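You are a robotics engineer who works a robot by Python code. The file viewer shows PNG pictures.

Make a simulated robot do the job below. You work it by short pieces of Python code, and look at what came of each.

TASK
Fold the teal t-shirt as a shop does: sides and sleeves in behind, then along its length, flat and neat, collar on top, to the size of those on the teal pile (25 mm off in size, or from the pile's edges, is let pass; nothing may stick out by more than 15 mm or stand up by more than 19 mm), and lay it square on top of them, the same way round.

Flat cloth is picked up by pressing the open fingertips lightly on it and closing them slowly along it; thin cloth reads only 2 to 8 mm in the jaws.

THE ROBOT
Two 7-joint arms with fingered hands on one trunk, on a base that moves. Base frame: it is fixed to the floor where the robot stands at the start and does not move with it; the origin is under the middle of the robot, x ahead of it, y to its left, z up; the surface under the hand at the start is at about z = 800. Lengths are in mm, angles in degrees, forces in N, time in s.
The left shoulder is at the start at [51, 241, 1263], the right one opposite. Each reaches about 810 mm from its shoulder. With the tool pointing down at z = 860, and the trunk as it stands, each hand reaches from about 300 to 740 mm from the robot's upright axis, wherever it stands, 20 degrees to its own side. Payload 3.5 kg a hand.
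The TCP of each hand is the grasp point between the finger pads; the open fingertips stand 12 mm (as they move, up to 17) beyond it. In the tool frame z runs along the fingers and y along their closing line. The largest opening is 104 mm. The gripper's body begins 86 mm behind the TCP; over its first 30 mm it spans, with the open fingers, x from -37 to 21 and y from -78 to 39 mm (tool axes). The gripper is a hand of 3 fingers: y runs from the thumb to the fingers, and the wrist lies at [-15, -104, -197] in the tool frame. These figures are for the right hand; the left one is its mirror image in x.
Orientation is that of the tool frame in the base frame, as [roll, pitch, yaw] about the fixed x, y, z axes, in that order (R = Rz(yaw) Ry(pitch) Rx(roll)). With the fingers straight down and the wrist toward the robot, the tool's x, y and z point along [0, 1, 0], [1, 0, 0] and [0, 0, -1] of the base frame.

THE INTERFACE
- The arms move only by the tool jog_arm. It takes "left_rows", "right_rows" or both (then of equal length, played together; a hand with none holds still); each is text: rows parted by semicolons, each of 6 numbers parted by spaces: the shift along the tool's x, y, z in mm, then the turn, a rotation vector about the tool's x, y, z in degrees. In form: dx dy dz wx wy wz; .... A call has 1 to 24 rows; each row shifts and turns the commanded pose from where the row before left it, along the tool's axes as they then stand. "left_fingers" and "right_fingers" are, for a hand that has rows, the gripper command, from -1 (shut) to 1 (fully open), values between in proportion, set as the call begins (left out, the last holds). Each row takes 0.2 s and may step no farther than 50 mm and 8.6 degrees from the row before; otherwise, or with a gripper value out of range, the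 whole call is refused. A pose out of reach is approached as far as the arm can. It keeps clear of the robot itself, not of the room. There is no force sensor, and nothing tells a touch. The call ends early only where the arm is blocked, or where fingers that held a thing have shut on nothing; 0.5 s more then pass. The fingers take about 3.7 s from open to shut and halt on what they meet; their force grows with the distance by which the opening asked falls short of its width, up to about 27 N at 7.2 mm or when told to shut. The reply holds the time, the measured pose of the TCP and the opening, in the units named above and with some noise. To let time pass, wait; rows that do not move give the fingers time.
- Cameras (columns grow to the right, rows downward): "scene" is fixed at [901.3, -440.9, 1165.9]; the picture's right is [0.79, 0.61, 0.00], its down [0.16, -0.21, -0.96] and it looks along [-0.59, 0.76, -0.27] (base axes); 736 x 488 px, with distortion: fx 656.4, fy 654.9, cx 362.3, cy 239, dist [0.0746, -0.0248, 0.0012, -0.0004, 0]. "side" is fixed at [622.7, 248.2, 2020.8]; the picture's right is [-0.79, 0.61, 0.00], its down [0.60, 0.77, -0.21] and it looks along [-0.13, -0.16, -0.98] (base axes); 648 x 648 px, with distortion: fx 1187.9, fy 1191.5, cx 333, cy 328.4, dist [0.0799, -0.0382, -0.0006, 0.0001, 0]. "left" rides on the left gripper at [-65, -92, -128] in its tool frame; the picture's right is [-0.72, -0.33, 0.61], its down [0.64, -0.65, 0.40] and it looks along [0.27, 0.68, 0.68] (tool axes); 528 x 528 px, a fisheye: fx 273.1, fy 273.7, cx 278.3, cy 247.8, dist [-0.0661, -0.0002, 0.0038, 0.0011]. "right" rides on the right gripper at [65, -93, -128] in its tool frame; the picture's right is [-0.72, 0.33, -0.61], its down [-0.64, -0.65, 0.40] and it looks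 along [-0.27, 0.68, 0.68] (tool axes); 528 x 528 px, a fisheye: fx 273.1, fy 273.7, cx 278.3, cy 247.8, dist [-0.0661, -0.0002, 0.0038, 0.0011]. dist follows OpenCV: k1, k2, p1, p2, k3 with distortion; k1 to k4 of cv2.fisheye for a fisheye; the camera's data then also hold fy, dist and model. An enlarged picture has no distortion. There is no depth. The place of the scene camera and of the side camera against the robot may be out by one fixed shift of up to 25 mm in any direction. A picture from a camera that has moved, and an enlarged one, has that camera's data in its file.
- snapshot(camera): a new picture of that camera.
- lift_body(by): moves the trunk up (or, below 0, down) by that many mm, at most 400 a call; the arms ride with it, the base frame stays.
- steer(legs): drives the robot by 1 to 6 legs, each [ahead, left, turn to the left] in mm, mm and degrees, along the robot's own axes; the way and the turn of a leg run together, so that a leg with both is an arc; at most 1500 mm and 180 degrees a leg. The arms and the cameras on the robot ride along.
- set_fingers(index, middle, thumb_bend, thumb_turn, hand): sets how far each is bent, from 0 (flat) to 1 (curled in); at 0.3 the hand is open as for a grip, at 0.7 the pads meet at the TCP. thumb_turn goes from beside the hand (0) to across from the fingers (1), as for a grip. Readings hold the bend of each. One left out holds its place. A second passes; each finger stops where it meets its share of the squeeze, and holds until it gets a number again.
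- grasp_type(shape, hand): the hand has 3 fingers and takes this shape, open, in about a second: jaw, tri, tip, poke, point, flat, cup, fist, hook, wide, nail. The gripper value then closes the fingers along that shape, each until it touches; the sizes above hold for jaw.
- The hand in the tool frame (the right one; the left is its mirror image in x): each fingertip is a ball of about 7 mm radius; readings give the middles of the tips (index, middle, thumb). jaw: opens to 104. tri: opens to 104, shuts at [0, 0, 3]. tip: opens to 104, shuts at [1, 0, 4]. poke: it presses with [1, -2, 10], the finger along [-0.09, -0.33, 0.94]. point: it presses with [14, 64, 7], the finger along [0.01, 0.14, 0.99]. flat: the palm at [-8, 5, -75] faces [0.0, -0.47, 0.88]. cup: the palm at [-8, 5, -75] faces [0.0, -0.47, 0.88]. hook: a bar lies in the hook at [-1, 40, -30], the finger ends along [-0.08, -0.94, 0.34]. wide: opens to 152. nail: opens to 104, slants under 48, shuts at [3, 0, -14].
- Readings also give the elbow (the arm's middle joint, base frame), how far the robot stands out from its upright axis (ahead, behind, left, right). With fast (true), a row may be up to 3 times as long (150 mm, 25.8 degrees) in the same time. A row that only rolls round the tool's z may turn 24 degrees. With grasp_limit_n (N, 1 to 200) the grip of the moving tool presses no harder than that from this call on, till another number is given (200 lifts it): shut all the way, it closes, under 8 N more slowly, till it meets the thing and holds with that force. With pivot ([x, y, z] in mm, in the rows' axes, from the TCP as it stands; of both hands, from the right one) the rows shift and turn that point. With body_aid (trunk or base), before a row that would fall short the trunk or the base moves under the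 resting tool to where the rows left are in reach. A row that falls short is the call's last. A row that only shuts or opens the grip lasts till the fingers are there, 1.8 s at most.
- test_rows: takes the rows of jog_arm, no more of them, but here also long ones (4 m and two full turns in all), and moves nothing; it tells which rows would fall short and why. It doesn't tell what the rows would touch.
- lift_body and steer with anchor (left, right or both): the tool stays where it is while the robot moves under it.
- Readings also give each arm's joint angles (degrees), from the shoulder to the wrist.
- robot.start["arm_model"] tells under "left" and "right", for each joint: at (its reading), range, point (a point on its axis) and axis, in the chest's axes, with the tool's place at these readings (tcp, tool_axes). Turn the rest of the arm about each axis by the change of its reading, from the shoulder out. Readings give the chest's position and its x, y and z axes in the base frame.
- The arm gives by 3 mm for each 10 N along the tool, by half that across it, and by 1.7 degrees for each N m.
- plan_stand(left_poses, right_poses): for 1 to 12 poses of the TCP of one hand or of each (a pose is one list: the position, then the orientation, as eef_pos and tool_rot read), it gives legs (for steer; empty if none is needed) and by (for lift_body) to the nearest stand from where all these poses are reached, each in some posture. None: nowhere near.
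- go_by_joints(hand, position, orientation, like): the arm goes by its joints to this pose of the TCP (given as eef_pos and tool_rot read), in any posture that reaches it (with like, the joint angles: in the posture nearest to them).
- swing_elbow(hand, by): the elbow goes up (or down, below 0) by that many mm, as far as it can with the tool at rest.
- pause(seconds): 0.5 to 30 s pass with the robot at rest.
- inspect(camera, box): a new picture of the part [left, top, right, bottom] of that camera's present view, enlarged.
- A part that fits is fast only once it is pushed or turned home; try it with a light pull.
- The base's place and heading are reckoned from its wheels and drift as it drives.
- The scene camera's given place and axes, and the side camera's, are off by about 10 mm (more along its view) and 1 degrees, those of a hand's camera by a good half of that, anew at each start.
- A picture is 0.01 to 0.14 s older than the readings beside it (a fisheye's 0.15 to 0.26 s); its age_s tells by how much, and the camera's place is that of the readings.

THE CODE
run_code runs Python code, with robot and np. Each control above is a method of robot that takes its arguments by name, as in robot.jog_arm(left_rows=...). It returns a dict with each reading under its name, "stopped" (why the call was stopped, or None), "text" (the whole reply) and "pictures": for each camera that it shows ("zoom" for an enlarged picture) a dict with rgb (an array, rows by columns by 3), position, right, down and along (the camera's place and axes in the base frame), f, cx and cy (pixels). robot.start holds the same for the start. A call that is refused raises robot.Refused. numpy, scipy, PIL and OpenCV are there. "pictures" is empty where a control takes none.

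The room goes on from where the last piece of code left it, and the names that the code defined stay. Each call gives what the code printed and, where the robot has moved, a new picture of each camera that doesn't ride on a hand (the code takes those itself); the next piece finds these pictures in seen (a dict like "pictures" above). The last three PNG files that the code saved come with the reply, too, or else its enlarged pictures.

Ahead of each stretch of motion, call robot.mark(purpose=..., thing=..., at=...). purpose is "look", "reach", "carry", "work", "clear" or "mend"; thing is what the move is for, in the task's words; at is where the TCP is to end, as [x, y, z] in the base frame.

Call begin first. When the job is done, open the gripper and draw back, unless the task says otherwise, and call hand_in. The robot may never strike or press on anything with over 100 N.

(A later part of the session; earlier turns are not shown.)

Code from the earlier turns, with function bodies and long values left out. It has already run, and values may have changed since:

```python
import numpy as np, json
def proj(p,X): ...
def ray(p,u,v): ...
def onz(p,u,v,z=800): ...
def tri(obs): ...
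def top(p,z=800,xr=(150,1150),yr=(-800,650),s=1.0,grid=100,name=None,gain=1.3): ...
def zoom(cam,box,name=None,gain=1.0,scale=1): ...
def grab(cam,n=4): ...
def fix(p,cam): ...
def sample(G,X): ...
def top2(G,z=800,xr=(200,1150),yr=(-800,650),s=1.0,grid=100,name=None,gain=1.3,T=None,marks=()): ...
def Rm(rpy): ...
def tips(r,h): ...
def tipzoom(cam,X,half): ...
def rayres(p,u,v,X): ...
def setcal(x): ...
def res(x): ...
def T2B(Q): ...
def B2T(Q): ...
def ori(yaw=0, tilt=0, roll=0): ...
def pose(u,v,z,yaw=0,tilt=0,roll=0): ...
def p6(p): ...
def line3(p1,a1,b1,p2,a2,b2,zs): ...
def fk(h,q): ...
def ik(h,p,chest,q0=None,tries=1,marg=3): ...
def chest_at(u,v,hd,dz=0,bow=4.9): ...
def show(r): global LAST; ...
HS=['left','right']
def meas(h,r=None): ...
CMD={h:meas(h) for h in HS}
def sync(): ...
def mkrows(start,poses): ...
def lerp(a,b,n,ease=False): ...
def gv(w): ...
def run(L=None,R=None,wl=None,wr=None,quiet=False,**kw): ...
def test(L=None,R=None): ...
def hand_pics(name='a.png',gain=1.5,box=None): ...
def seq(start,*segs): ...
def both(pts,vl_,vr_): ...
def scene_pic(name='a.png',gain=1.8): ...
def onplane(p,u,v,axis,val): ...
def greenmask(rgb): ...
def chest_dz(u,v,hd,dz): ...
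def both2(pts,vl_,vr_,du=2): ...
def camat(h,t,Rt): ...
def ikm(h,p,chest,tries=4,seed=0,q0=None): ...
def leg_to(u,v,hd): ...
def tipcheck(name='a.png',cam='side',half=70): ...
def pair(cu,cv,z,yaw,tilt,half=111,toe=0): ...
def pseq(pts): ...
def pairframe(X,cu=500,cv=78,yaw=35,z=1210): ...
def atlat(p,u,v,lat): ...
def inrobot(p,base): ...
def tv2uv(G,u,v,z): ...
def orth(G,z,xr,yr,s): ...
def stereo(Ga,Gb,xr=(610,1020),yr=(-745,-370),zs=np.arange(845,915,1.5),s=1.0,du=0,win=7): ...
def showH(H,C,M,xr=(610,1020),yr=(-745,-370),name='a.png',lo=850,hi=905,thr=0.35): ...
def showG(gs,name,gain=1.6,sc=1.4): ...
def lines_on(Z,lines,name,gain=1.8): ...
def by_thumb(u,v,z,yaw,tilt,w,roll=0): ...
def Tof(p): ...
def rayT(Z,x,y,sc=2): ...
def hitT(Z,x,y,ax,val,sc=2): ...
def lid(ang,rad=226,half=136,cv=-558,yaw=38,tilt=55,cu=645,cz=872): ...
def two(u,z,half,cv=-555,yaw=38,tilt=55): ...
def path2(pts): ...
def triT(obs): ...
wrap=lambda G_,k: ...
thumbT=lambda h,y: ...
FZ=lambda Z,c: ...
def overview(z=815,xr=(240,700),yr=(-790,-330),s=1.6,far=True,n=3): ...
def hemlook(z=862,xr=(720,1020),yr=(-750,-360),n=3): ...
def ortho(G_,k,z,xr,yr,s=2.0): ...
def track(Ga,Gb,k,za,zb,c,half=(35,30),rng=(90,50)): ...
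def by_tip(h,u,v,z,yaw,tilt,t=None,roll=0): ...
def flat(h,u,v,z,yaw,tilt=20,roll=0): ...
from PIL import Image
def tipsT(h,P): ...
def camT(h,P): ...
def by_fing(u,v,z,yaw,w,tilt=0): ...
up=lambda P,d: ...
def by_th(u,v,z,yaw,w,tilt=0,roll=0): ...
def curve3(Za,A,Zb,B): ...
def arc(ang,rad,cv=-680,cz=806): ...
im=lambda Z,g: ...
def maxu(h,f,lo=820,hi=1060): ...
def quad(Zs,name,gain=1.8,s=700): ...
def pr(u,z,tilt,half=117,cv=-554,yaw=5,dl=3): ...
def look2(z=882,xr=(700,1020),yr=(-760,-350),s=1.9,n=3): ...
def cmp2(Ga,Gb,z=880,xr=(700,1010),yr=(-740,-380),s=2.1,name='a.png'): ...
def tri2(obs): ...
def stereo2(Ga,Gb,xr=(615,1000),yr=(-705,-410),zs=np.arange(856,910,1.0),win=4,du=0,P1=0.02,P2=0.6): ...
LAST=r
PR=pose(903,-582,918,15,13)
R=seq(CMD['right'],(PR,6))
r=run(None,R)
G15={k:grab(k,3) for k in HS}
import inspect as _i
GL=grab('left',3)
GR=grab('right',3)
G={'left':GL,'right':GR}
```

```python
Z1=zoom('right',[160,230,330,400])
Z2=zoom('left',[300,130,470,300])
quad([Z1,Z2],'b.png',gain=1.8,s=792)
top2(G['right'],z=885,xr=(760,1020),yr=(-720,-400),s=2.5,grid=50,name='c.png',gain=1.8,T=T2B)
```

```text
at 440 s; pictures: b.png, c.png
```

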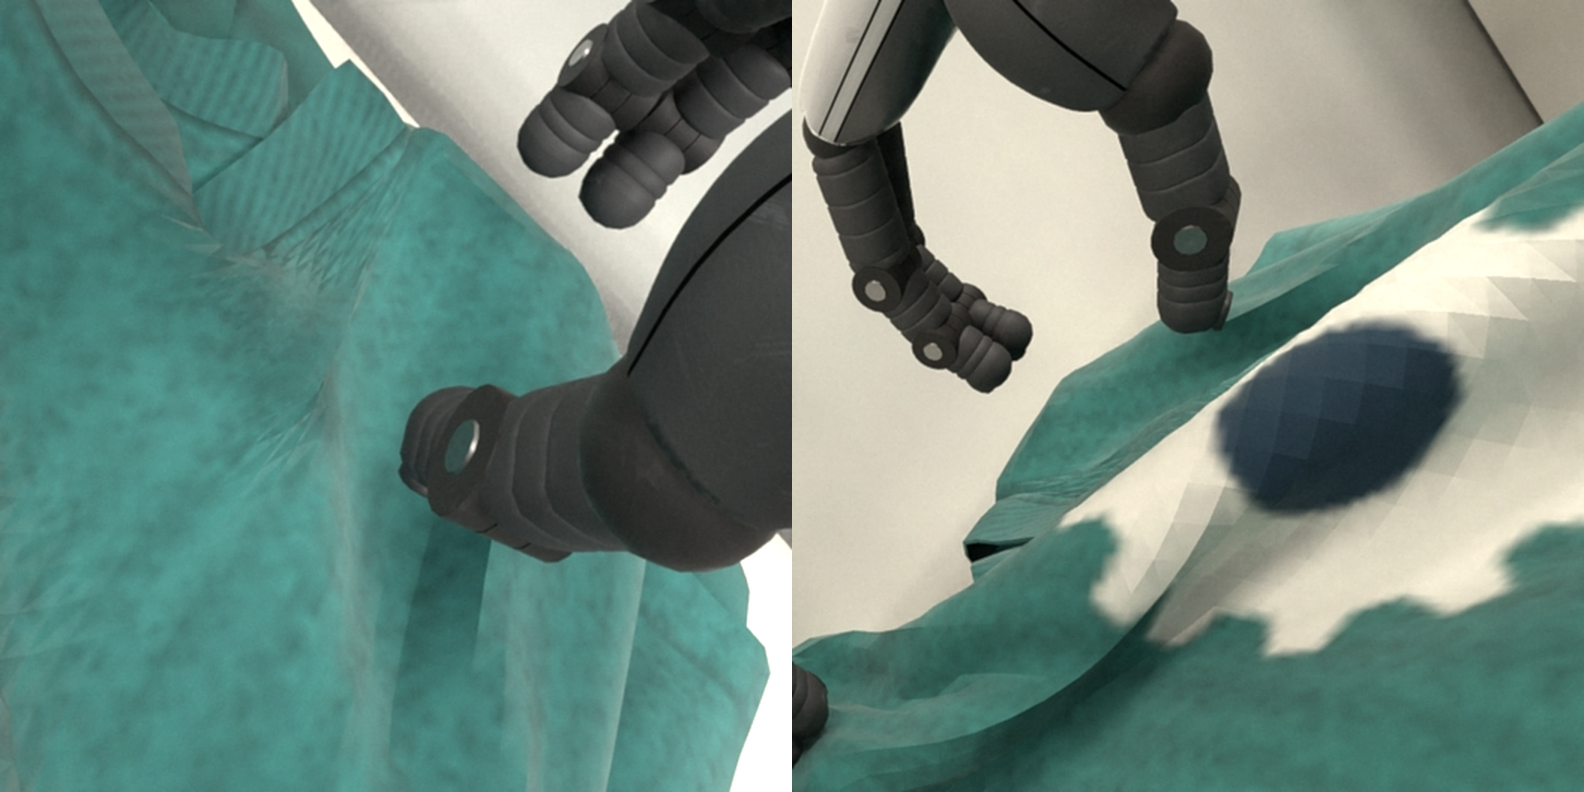

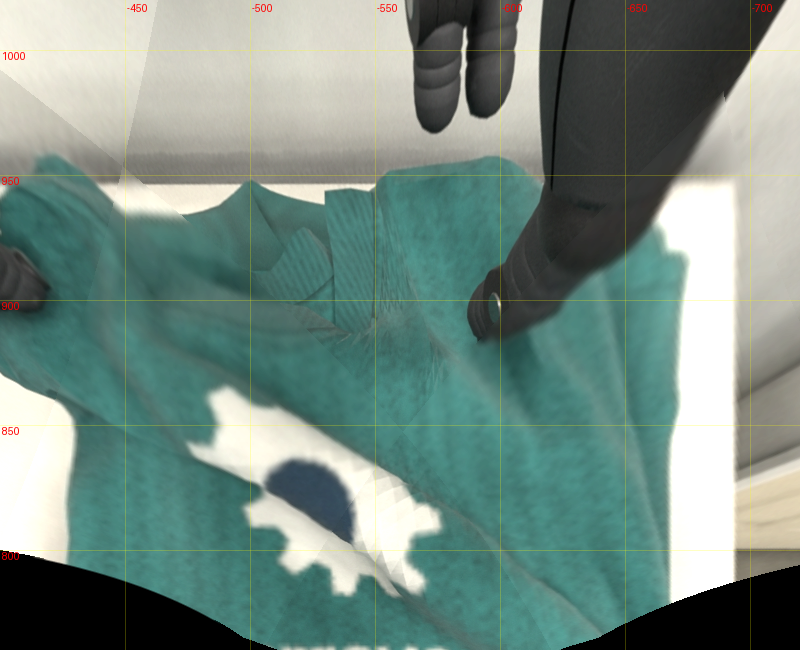

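```python
P=pose(908,-578,886,15,13)
R=seq(CMD['right'],(P,4))
print(test(None,R))
print(tipsT('right',P))
```

```text
every row is in reach
right fingertips at the last pose, as now bent (base frame): [[982.0, -479.0, 889.0], [987.0, -495.0, 889.0], [930.0, -504.0, 876.0]]
None
[[ 934. -565.  889.]
 [ 939. -582.  888.]
 [ 881. -586.  876.]]
at 440 s; pictures: scene, side
```

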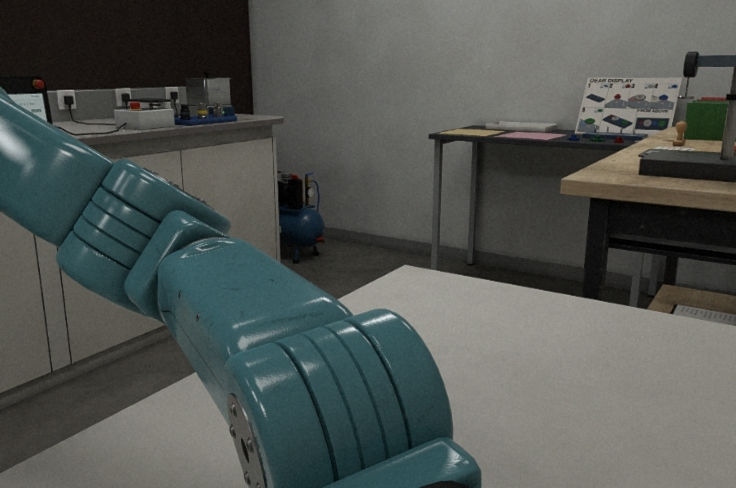

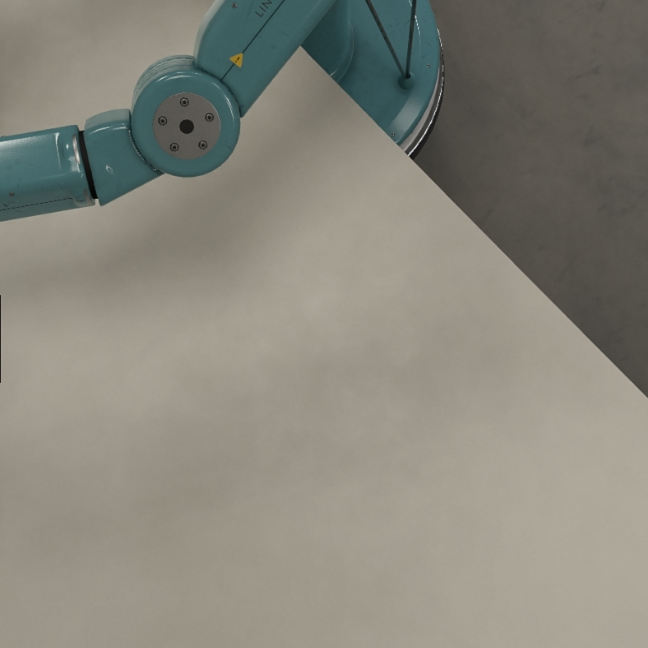

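```python
robot.mark(purpose='mend',thing='teal t-shirt, right shoulder',at=[float(x) for x in P[0]])
run(None,R)
G={'left':grab('left',2),'right':grab('right',2)}
Z1=zoom('right',[160,230,330,400])
Z2=zoom('left',[300,130,470,300])
quad([Z1,Z2],'b.png',gain=1.8,s=792)
```

```text
left T [ 873.6 -439.5  925.2] rot [148.0, 0.2, 67.7] w 0.0 q [75.1, 6.9, -59.3, 49.3, 46.6, -24.0, 8.0] elb [ 458. -214. 1041.] tips [[-9.0, -4.3, 1.8], [12.2, 0.9, 5.0], [1.0, -4.8, 3.0]]
right T [ 907.3 -578.7  885.8] rot [166.8, 0.2, 110.2] w 43.7 q [77.8, 3.5, -37.0, 31.1, 30.6, -43.3, 5.8] elb [ 500. -706. 1062.] tips [[5.6, 28.2, 3.9], [-11.7, 28.8, 4.6], [-0.5, -29.9, 3.4]]
stopped None t 441.3 base [159.1, -478.6, 9.4] chest [ 176. -487. 1157.] bow 9.8 [-251.0, 503.0]
at 441 s; pictures: scene, side, b.png
```

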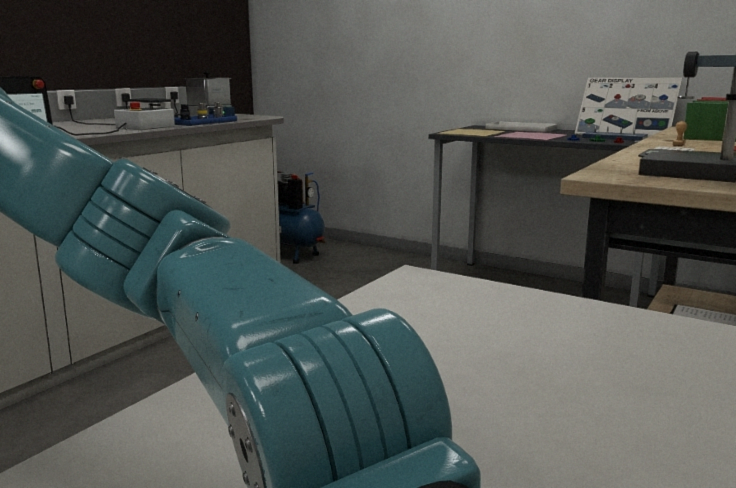

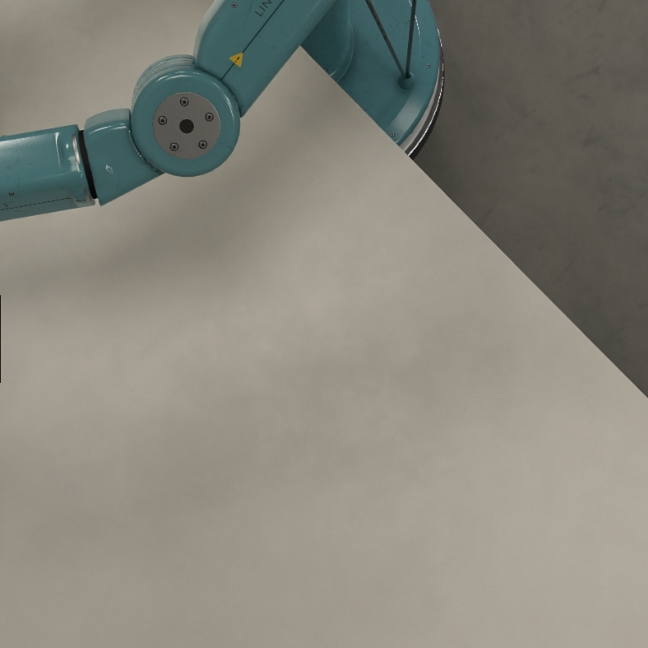

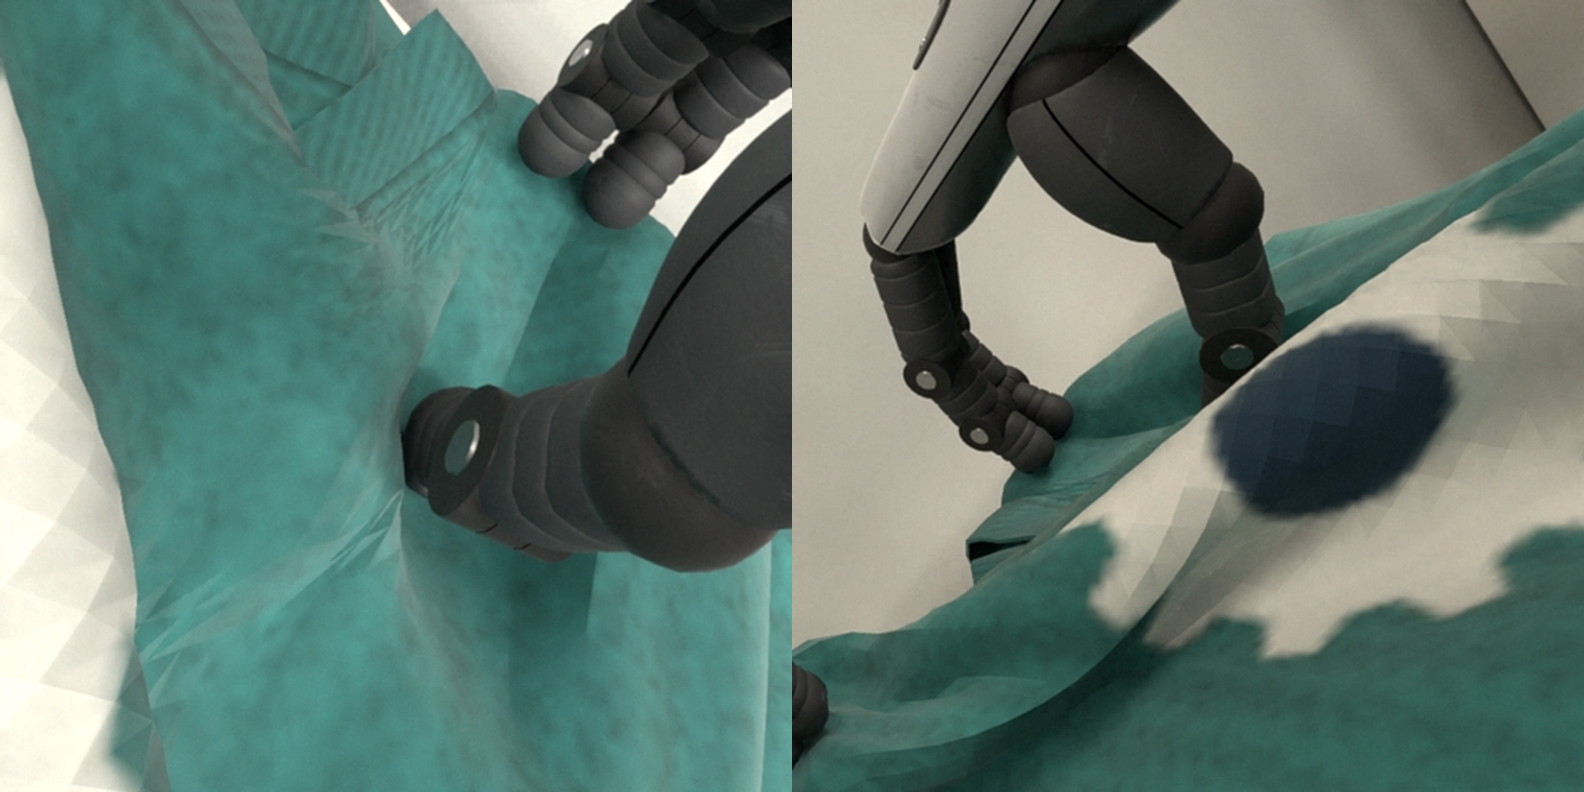

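```python
P2=pose(908,-578,884,15,13)
R=seq(CMD['right'],(P2,9))
run(None,R,wr=0)
Z1=zoom('right',[160,230,330,400])
Z2=zoom('left',[300,130,470,300])
quad([Z1,Z2],'b.png',gain=1.8,s=792)
```

```text
left T [ 873.8 -439.4  925.1] rot [148.0, 0.2, 67.7] w 0.0 q [75.1, 6.9, -59.3, 49.3, 46.6, -24.0, 8.0] elb [ 458. -214. 1040.] tips [[-9.0, -4.3, 1.8], [12.2, 0.9, 5.0], [1.0, -4.8, 3.0]]
right T [ 907.3 -578.8  883.7] rot [166.8, 0.2, 110.2] w 0.0 q [77.7, 3.4, -37.0, 30.9, 30.5, -42.9, 5.8] elb [ 500. -706. 1061.] tips [[6.8, -0.2, 3.4], [-10.1, 2.3, 4.6], [-0.3, -6.1, 2.7]]
stopped None t 445.4 base [159.1, -478.6, 9.4] chest [ 176. -487. 1157.] bow 9.8 [-251.0, 503.0]
at 445 s; pictures: scene, side, b.png
```

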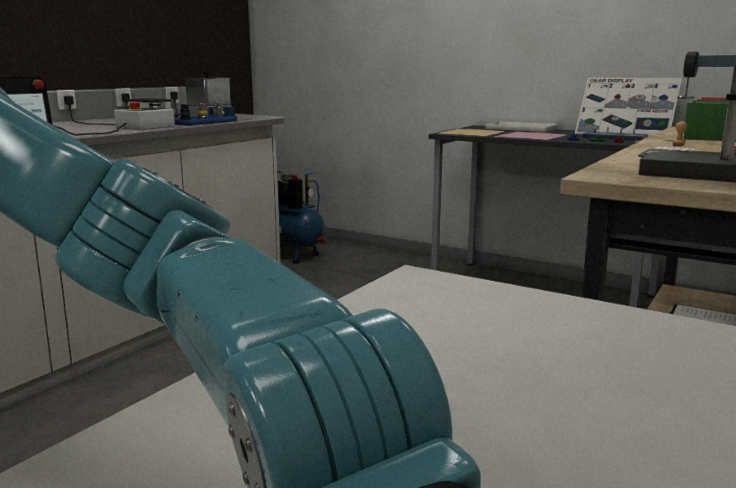

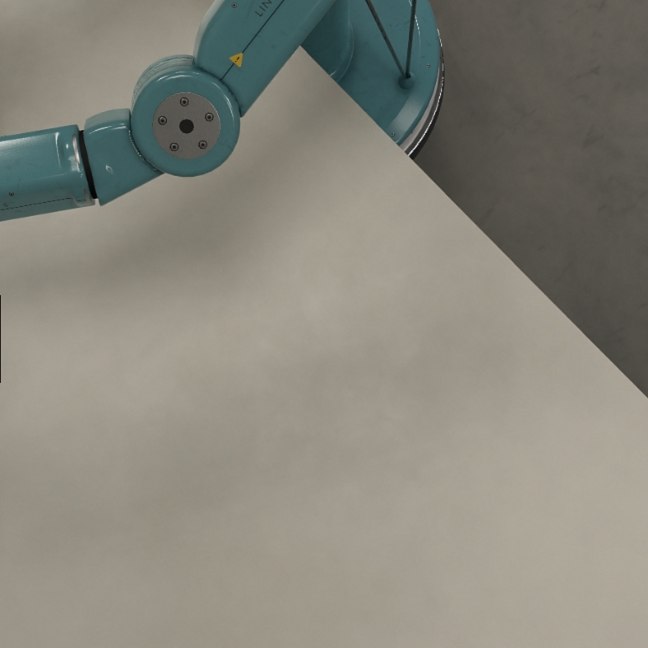

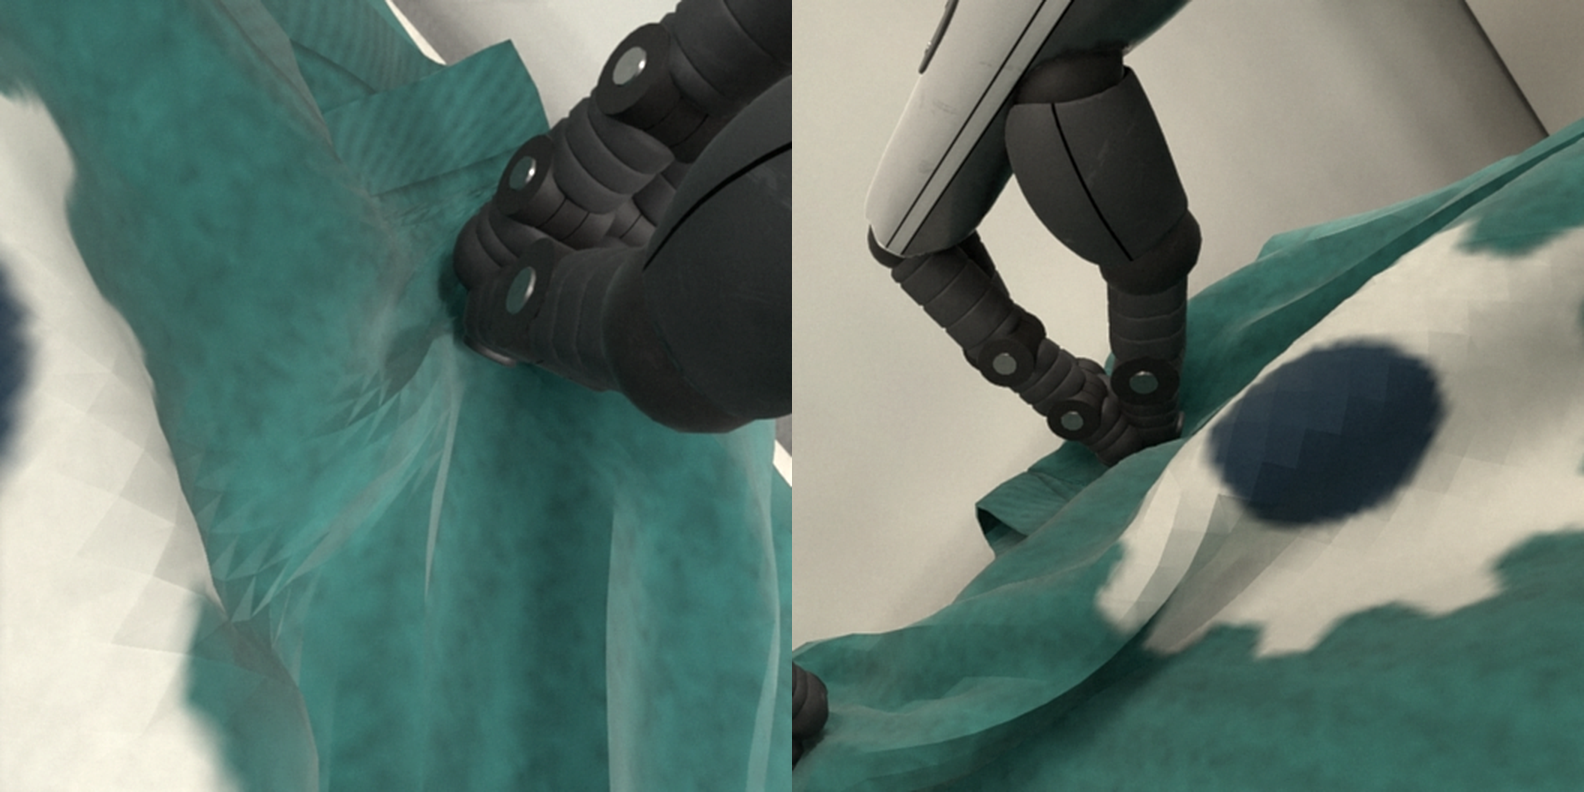

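```python
P3=pose(908,-592,906,15,16)
R=seq(CMD['right'],(pose(908,-580,894,15,14),2),(P3,3))
test(None,R)
run(None,R)
Z1=zoom('right',[160,230,330,400])
Z2=zoom('left',[300,130,470,300])
quad([Z1,Z2],'b.png',gain=1.8,s=792)
```

```text
every row is in reach
right fingertips at the last pose, as now bent (base frame): [[956.0, -502.0, 903.0], [964.0, -517.0, 903.0], [953.0, -510.0, 901.0]]
left T [ 873.9 -439.2  925.1] rot [148.0, 0.2, 67.7] w 0.0 q [75.1, 6.9, -59.3, 49.3, 46.6, -24.0, 8.0] elb [ 458. -214. 1040.] tips [[-9.0, -4.3, 1.8], [12.2, 0.9, 5.0], [1.0, -4.8, 3.0]]
right T [ 907.3 -591.9  905.7] rot [164.3, -0.2, 110.3] w 0.0 q [74.9, 7.9, -36.2, 41.7, 29.9, -46.3, 7.9] elb [ 496. -731. 1048.] tips [[6.8, -0.2, 3.4], [-10.1, 2.3, 4.6], [-0.3, -6.1, 2.7]]
stopped None t 446.9 base [159.2, -478.5, 9.4] chest [ 176. -486. 1157.] bow 9.8 [-251.0, 503.0]
at 447 s; pictures: scene, side, b.png
```

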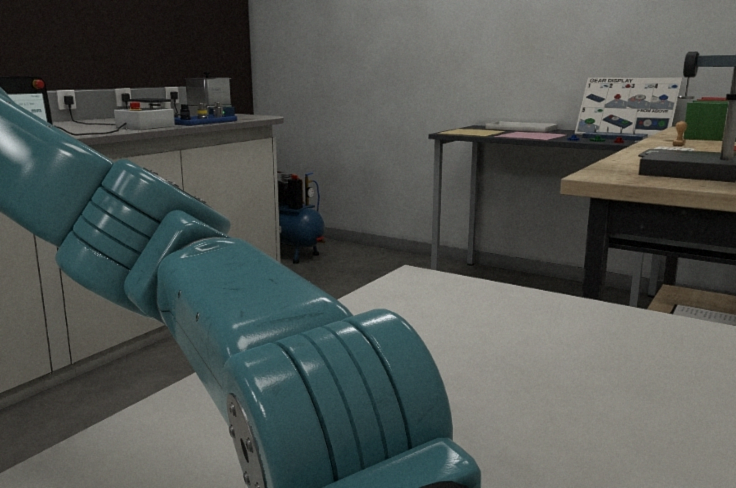

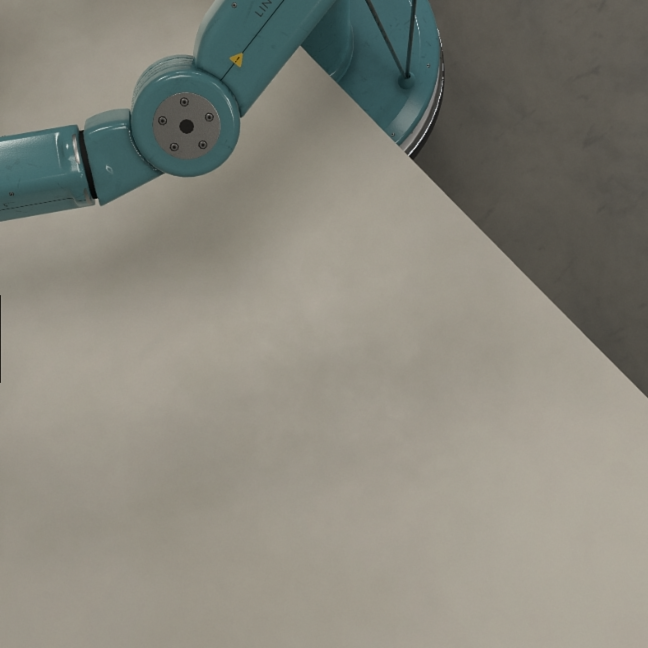

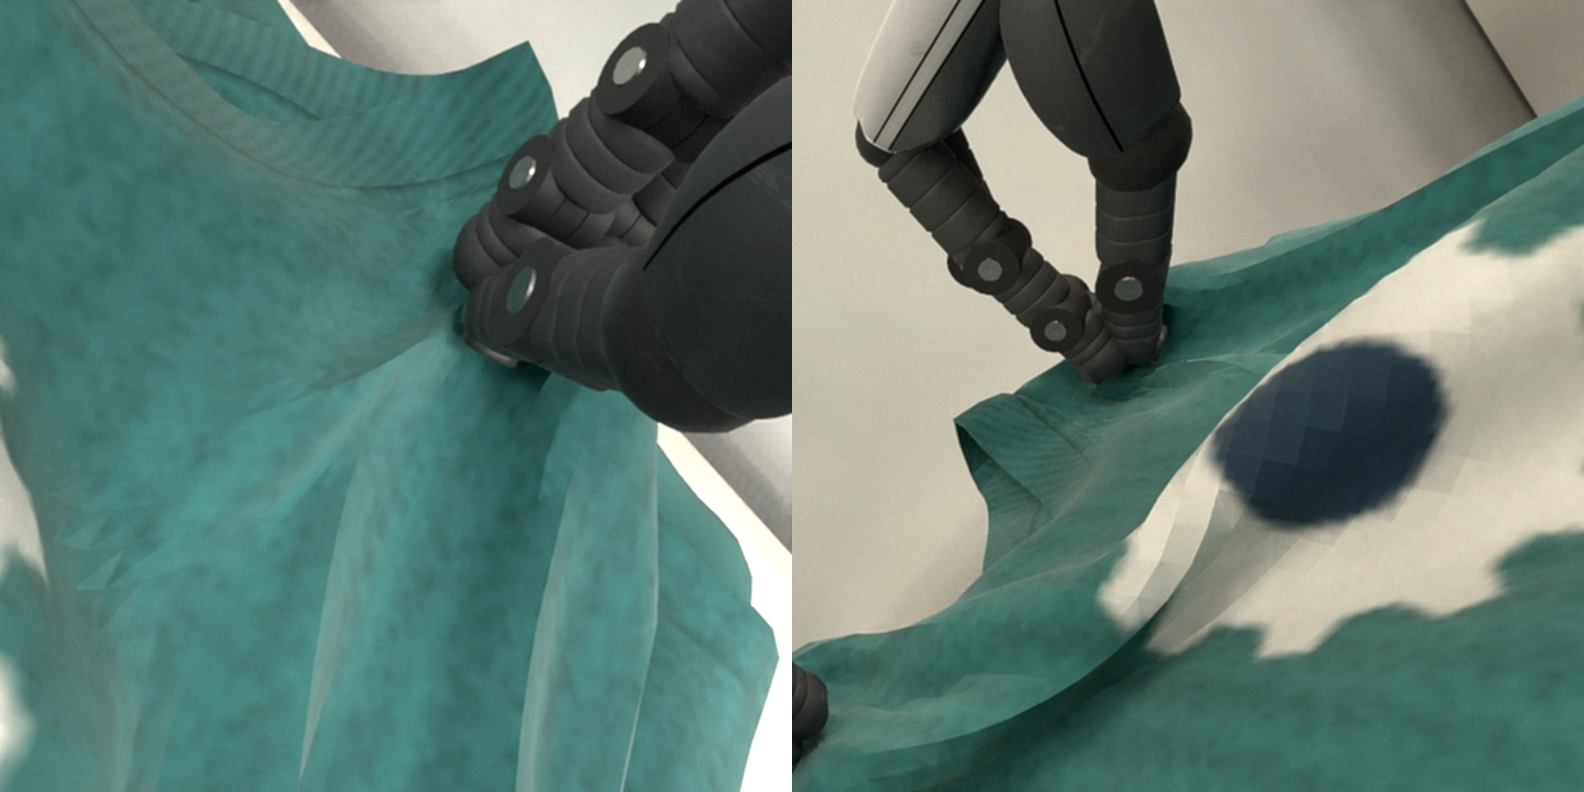

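```python
print(triT([(Z1,528,41,1.5),(Z2,955-792,420,1.5)]))
print(triT([(Z1,558,116,1.5),(Z2,1005-792,394,1.5)]))
G={'left':grab('left',2),'right':grab('right',2)}
showG([G],'b.png',gain=1.6,sc=1.5)
top2(G['right'],z=900,xr=(760,1020),yr=(-720,-380),s=2.5,grid=50,name='c.png',gain=1.8,T=T2B)
```

```text
(array([ 952., -561.,  906.]), [0.8, 0.8])
(array([ 947., -576.,  902.]), [1.5, 1.5])
at 447 s; pictures: b.png, c.png
```

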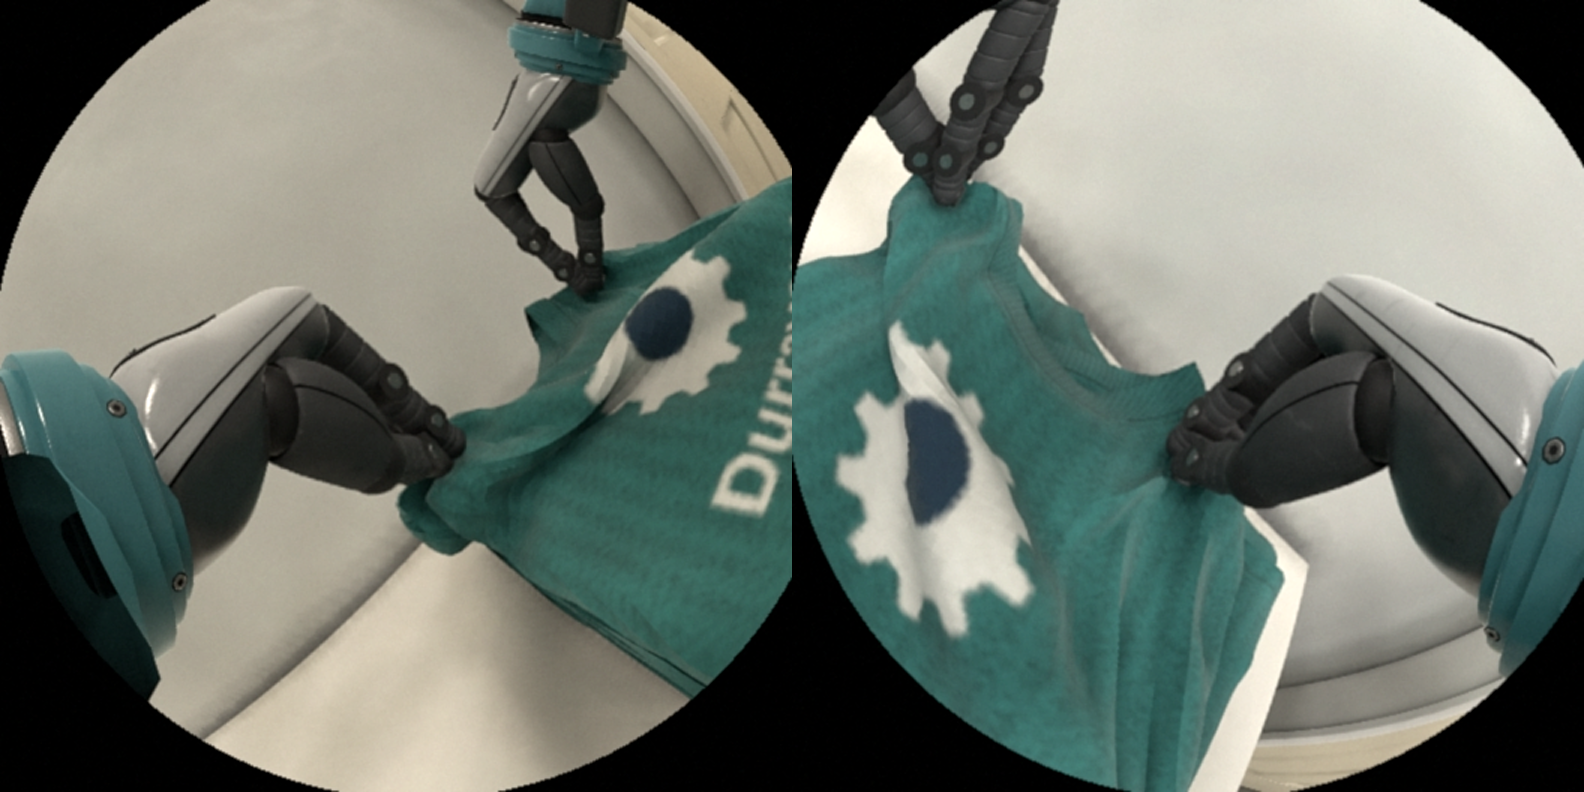

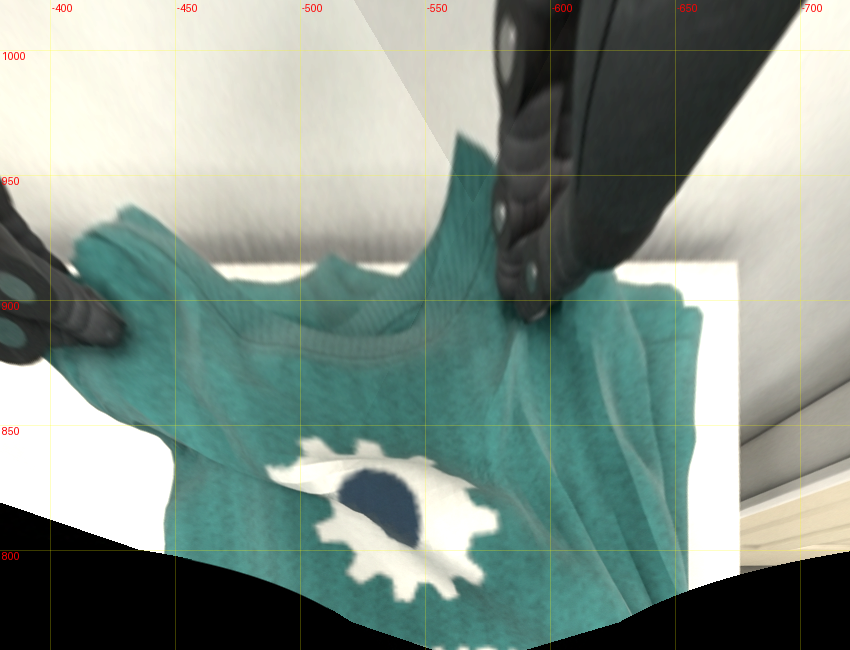

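```python
Li=pose(890,-458,908,-20,36); Ri=pose(897,-645,899,10,28)
for st in [(115,-491,4.1,-108),(115,-530,-1,-108)]:
    c=chest_dz(*st)
    print(st,ikm('left',Li,c),ikm('right',Ri,c))
c=chest_dz(115,-530,-1,-108)
for t in [30,35,40]:
    print(t,ikm('left',pose(935,-467,882,-12,t),c),ikm('right',pose(931,-656,882,8,t),c))
print(camT('left',Li),camT('right',Ri))
L=seq(CMD['left'],(Li,8));R=seq(CMD['right'],(Ri,8))
test(L,R)
```

```text
(115, -491, 4.1, -108) (np.float64(0.0), array([ 80,   1, -78,  39,  14, -16,  57]), array([ 463, -247, 1056])) (np.float64(0.0), array([ 69,  26, -56,  63,  21, -35,  40]), array([ 468, -818, 1024]))
(115, -530, -1, -108) (np.float64(0.0), array([ 72,  17, -66,  57,  15, -22,  48]), array([ 468, -232, 1029])) (np.float64(0.0), array([ 77,  13, -69,  50,  22, -31,  48]), array([ 470, -820, 1049]))
30 (np.float64(6.0), array([ 82,  -6, -66,  12,  34, -12,  29]), array([ 483, -353, 1074])) (np.float64(0.1), array([ 82,   0, -74,  18,  34, -14,  38]), array([ 479, -749, 1069]))
35 (np.float64(1.6), array([ 80,  -6, -68,  12,   6,  -7,  58]), array([ 481, -351, 1064])) (np.float64(0.0), array([ 78,   4, -72,  27,   4, -14,  66]), array([ 475, -771, 1052]))
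40 (np.float64(0.1), array([ 77,  -3, -64,  17, -39,  -8,  98]), array([ 478, -339, 1048])) (np.float64(0.0), array([ 74,   5, -63,  30, -22, -13,  82]), array([ 467, -776, 1034]))
[ 727. -468.  957.] [ 747. -606.  969.]
every row is in reach
left fingertips at the last pose, as now bent (base frame): [[923.0, -384.0, 903.0], [934.0, -364.0, 904.0], [925.0, -374.0, 902.0]]
right fingertips at the last pose, as now bent (base frame): [[951.0, -555.0, 896.0], [958.0, -571.0, 897.0], [947.0, -564.0, 893.0]]
at 447 s; pictures: scene, side
```

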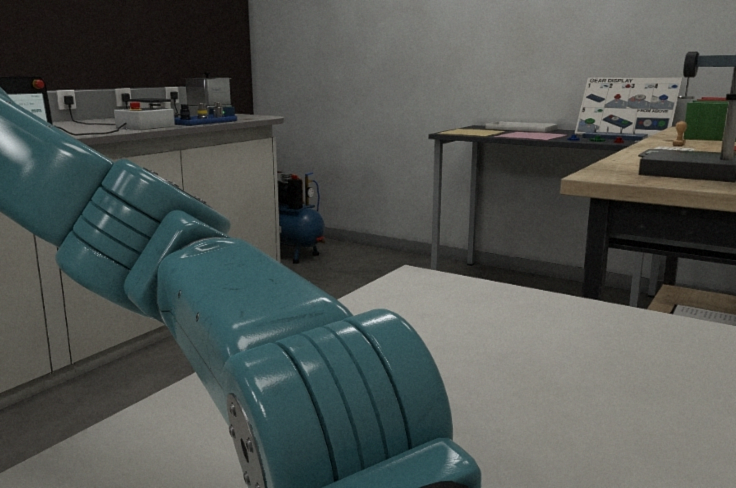

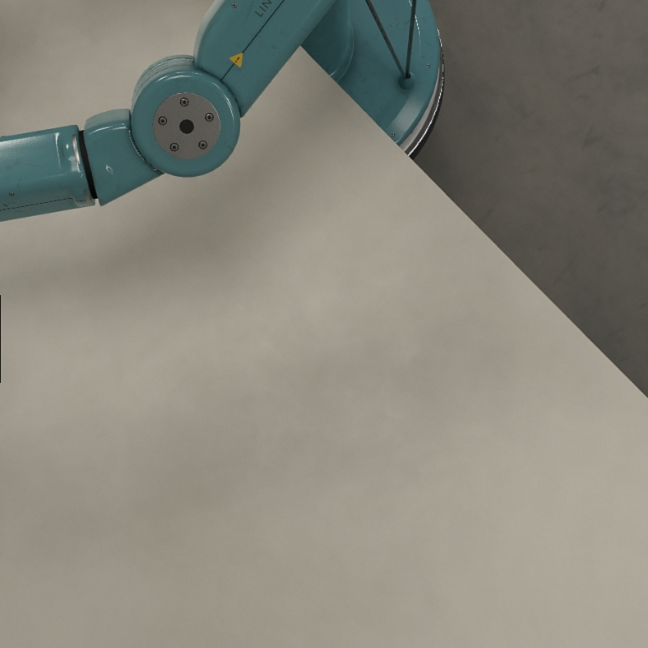

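```python
Li=pose(888,-455,918,-20,35); Ri=pose(905,-642,899,10,28)
L=seq(CMD['left'],(Li,8));R=seq(CMD['right'],(Ri,8))
robot.mark(purpose='mend',thing='teal t-shirt, shoulders',at=[float(x) for x in Ri[0]])
run(L,R)
G={'left':grab('left',2),'right':grab('right',2)}
showG([G],'b.png',gain=1.6,sc=1.5)
top2(G['right'],z=890,xr=(740,1020),yr=(-720,-380),s=2.5,grid=50,name='c.png',gain=1.8,T=T2B)
```

```text
left T [ 887.1 -455.4  917.1] rot [145.0, 0.0, 75.2] w 0.0 q [71.1, -0.8, -50.2, 44.6, 18.7, -23.1, 24.7] elb [ 453. -253. 1025.] tips [[-9.0, -4.3, 1.8], [12.2, 0.9, 5.0], [1.0, -4.8, 3.0]]
right T [ 904.4 -643.   898.8] rot [152.2, 0.1, 105.1] w 0.0 q [62.2, 17.3, -34.4, 60.4, 18.0, -38.5, 21.1] elb [ 463. -782.  993.] tips [[6.8, -0.2, 3.4], [-10.1, 2.3, 4.6], [-0.3, -6.1, 2.7]]
stopped None t 449.0 base [159.2, -478.6, 9.4] chest [ 176. -487. 1157.] bow 9.8 [-251.0, 503.0]
at 449 s; pictures: scene, side, b.png, c.png
```

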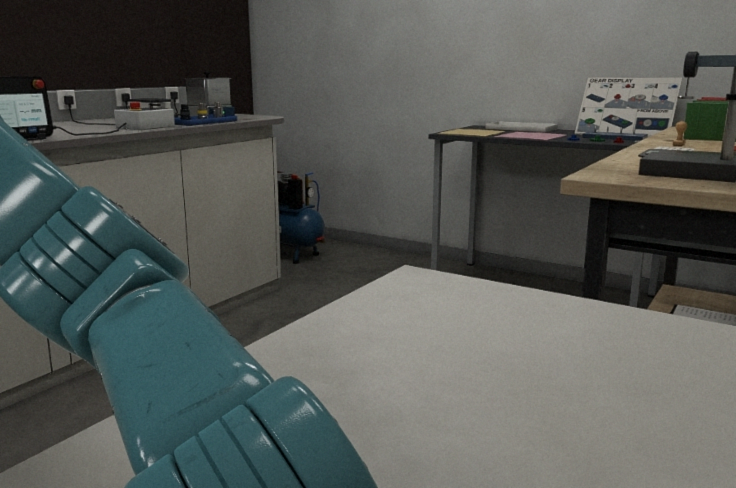

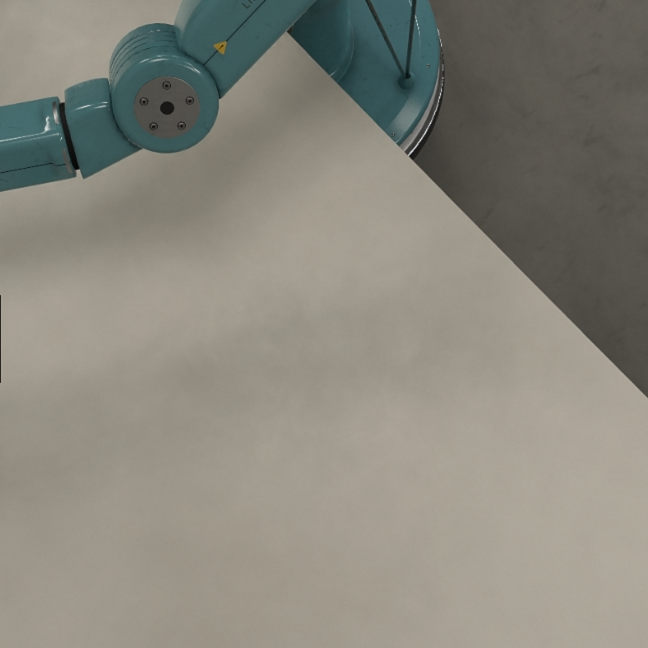

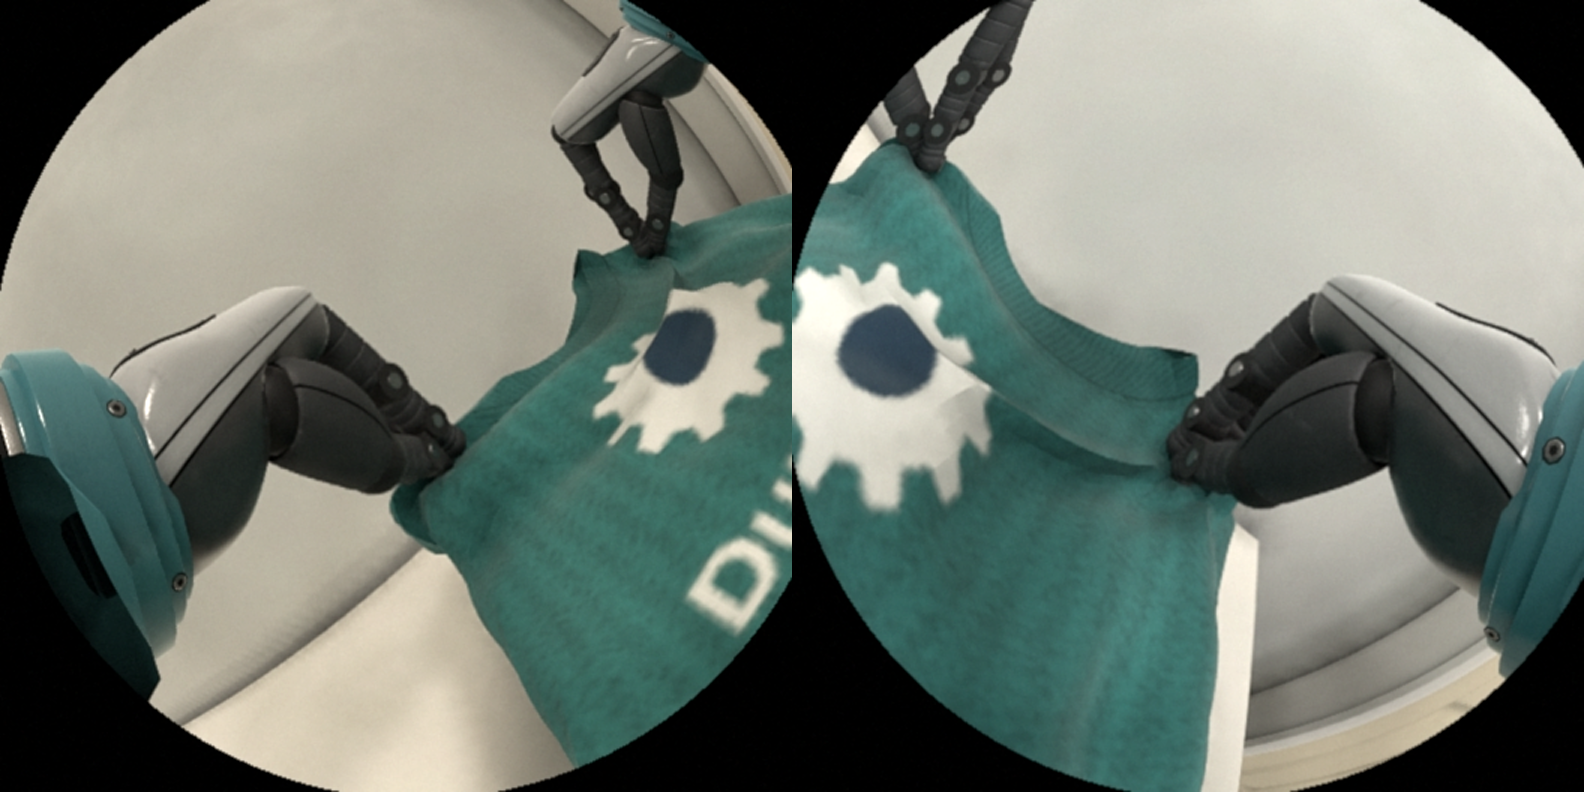

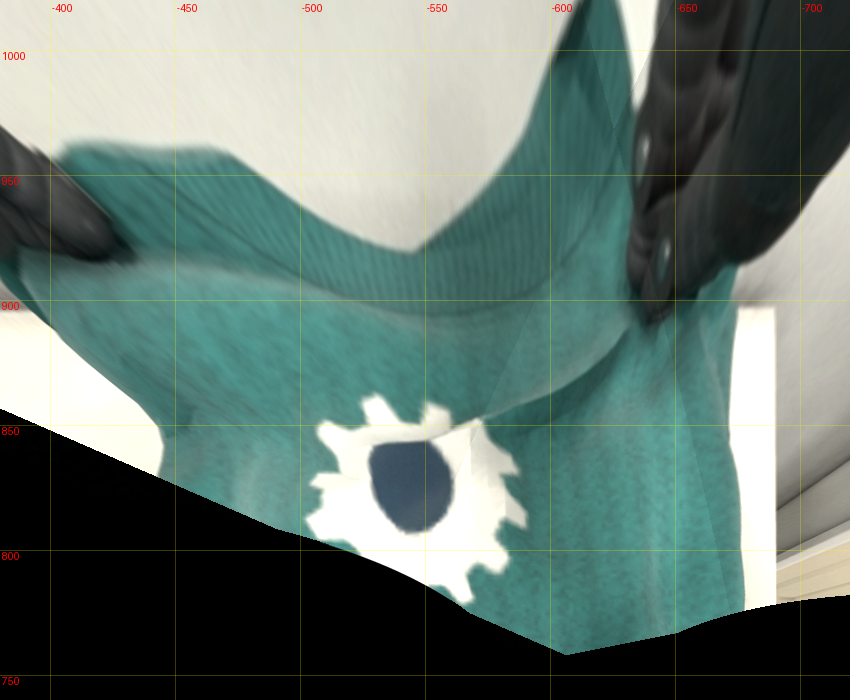

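```python
leg=leg_to(115,-530,-1);print(leg)
r=robot.steer(legs=[[float(x) for x in leg]],anchor='both')
LAST=r; sync(); show(r)
G={'left':grab('left',2),'right':grab('right',2)}
showG([G],'b.png',gain=1.6,sc=1.5)
```

```text
[-1.5246950784844857, -38.98744871774755, -5.23]
left T [ 888.2 -457.8  917.2] rot [144.9, 0.0, 75.1] w 0.0 q [65.2, 13.8, -46.5, 60.8, 20.5, -28.3, 24.7] elb [ 459. -246. 1000.] tips [[-9.0, -4.3, 1.8], [12.2, 0.9, 5.0], [1.0, -4.8, 3.0]]
right T [ 904.5 -645.3  898.5] rot [151.9, -0.1, 105.0] w 0.0 q [68.4, 3.3, -36.7, 45.7, 13.2, -33.5, 21.4] elb [ 460. -780. 1016.] tips [[6.8, -0.2, 3.4], [-10.1, 2.3, 4.6], [-0.3, -6.1, 2.7]]
stopped None t 450.9 base [160.1, -517.6, 3.7] chest [ 176. -531. 1157.] bow 9.8 [-251.0, 503.0]
at 451 s; pictures: scene, side, b.png
```

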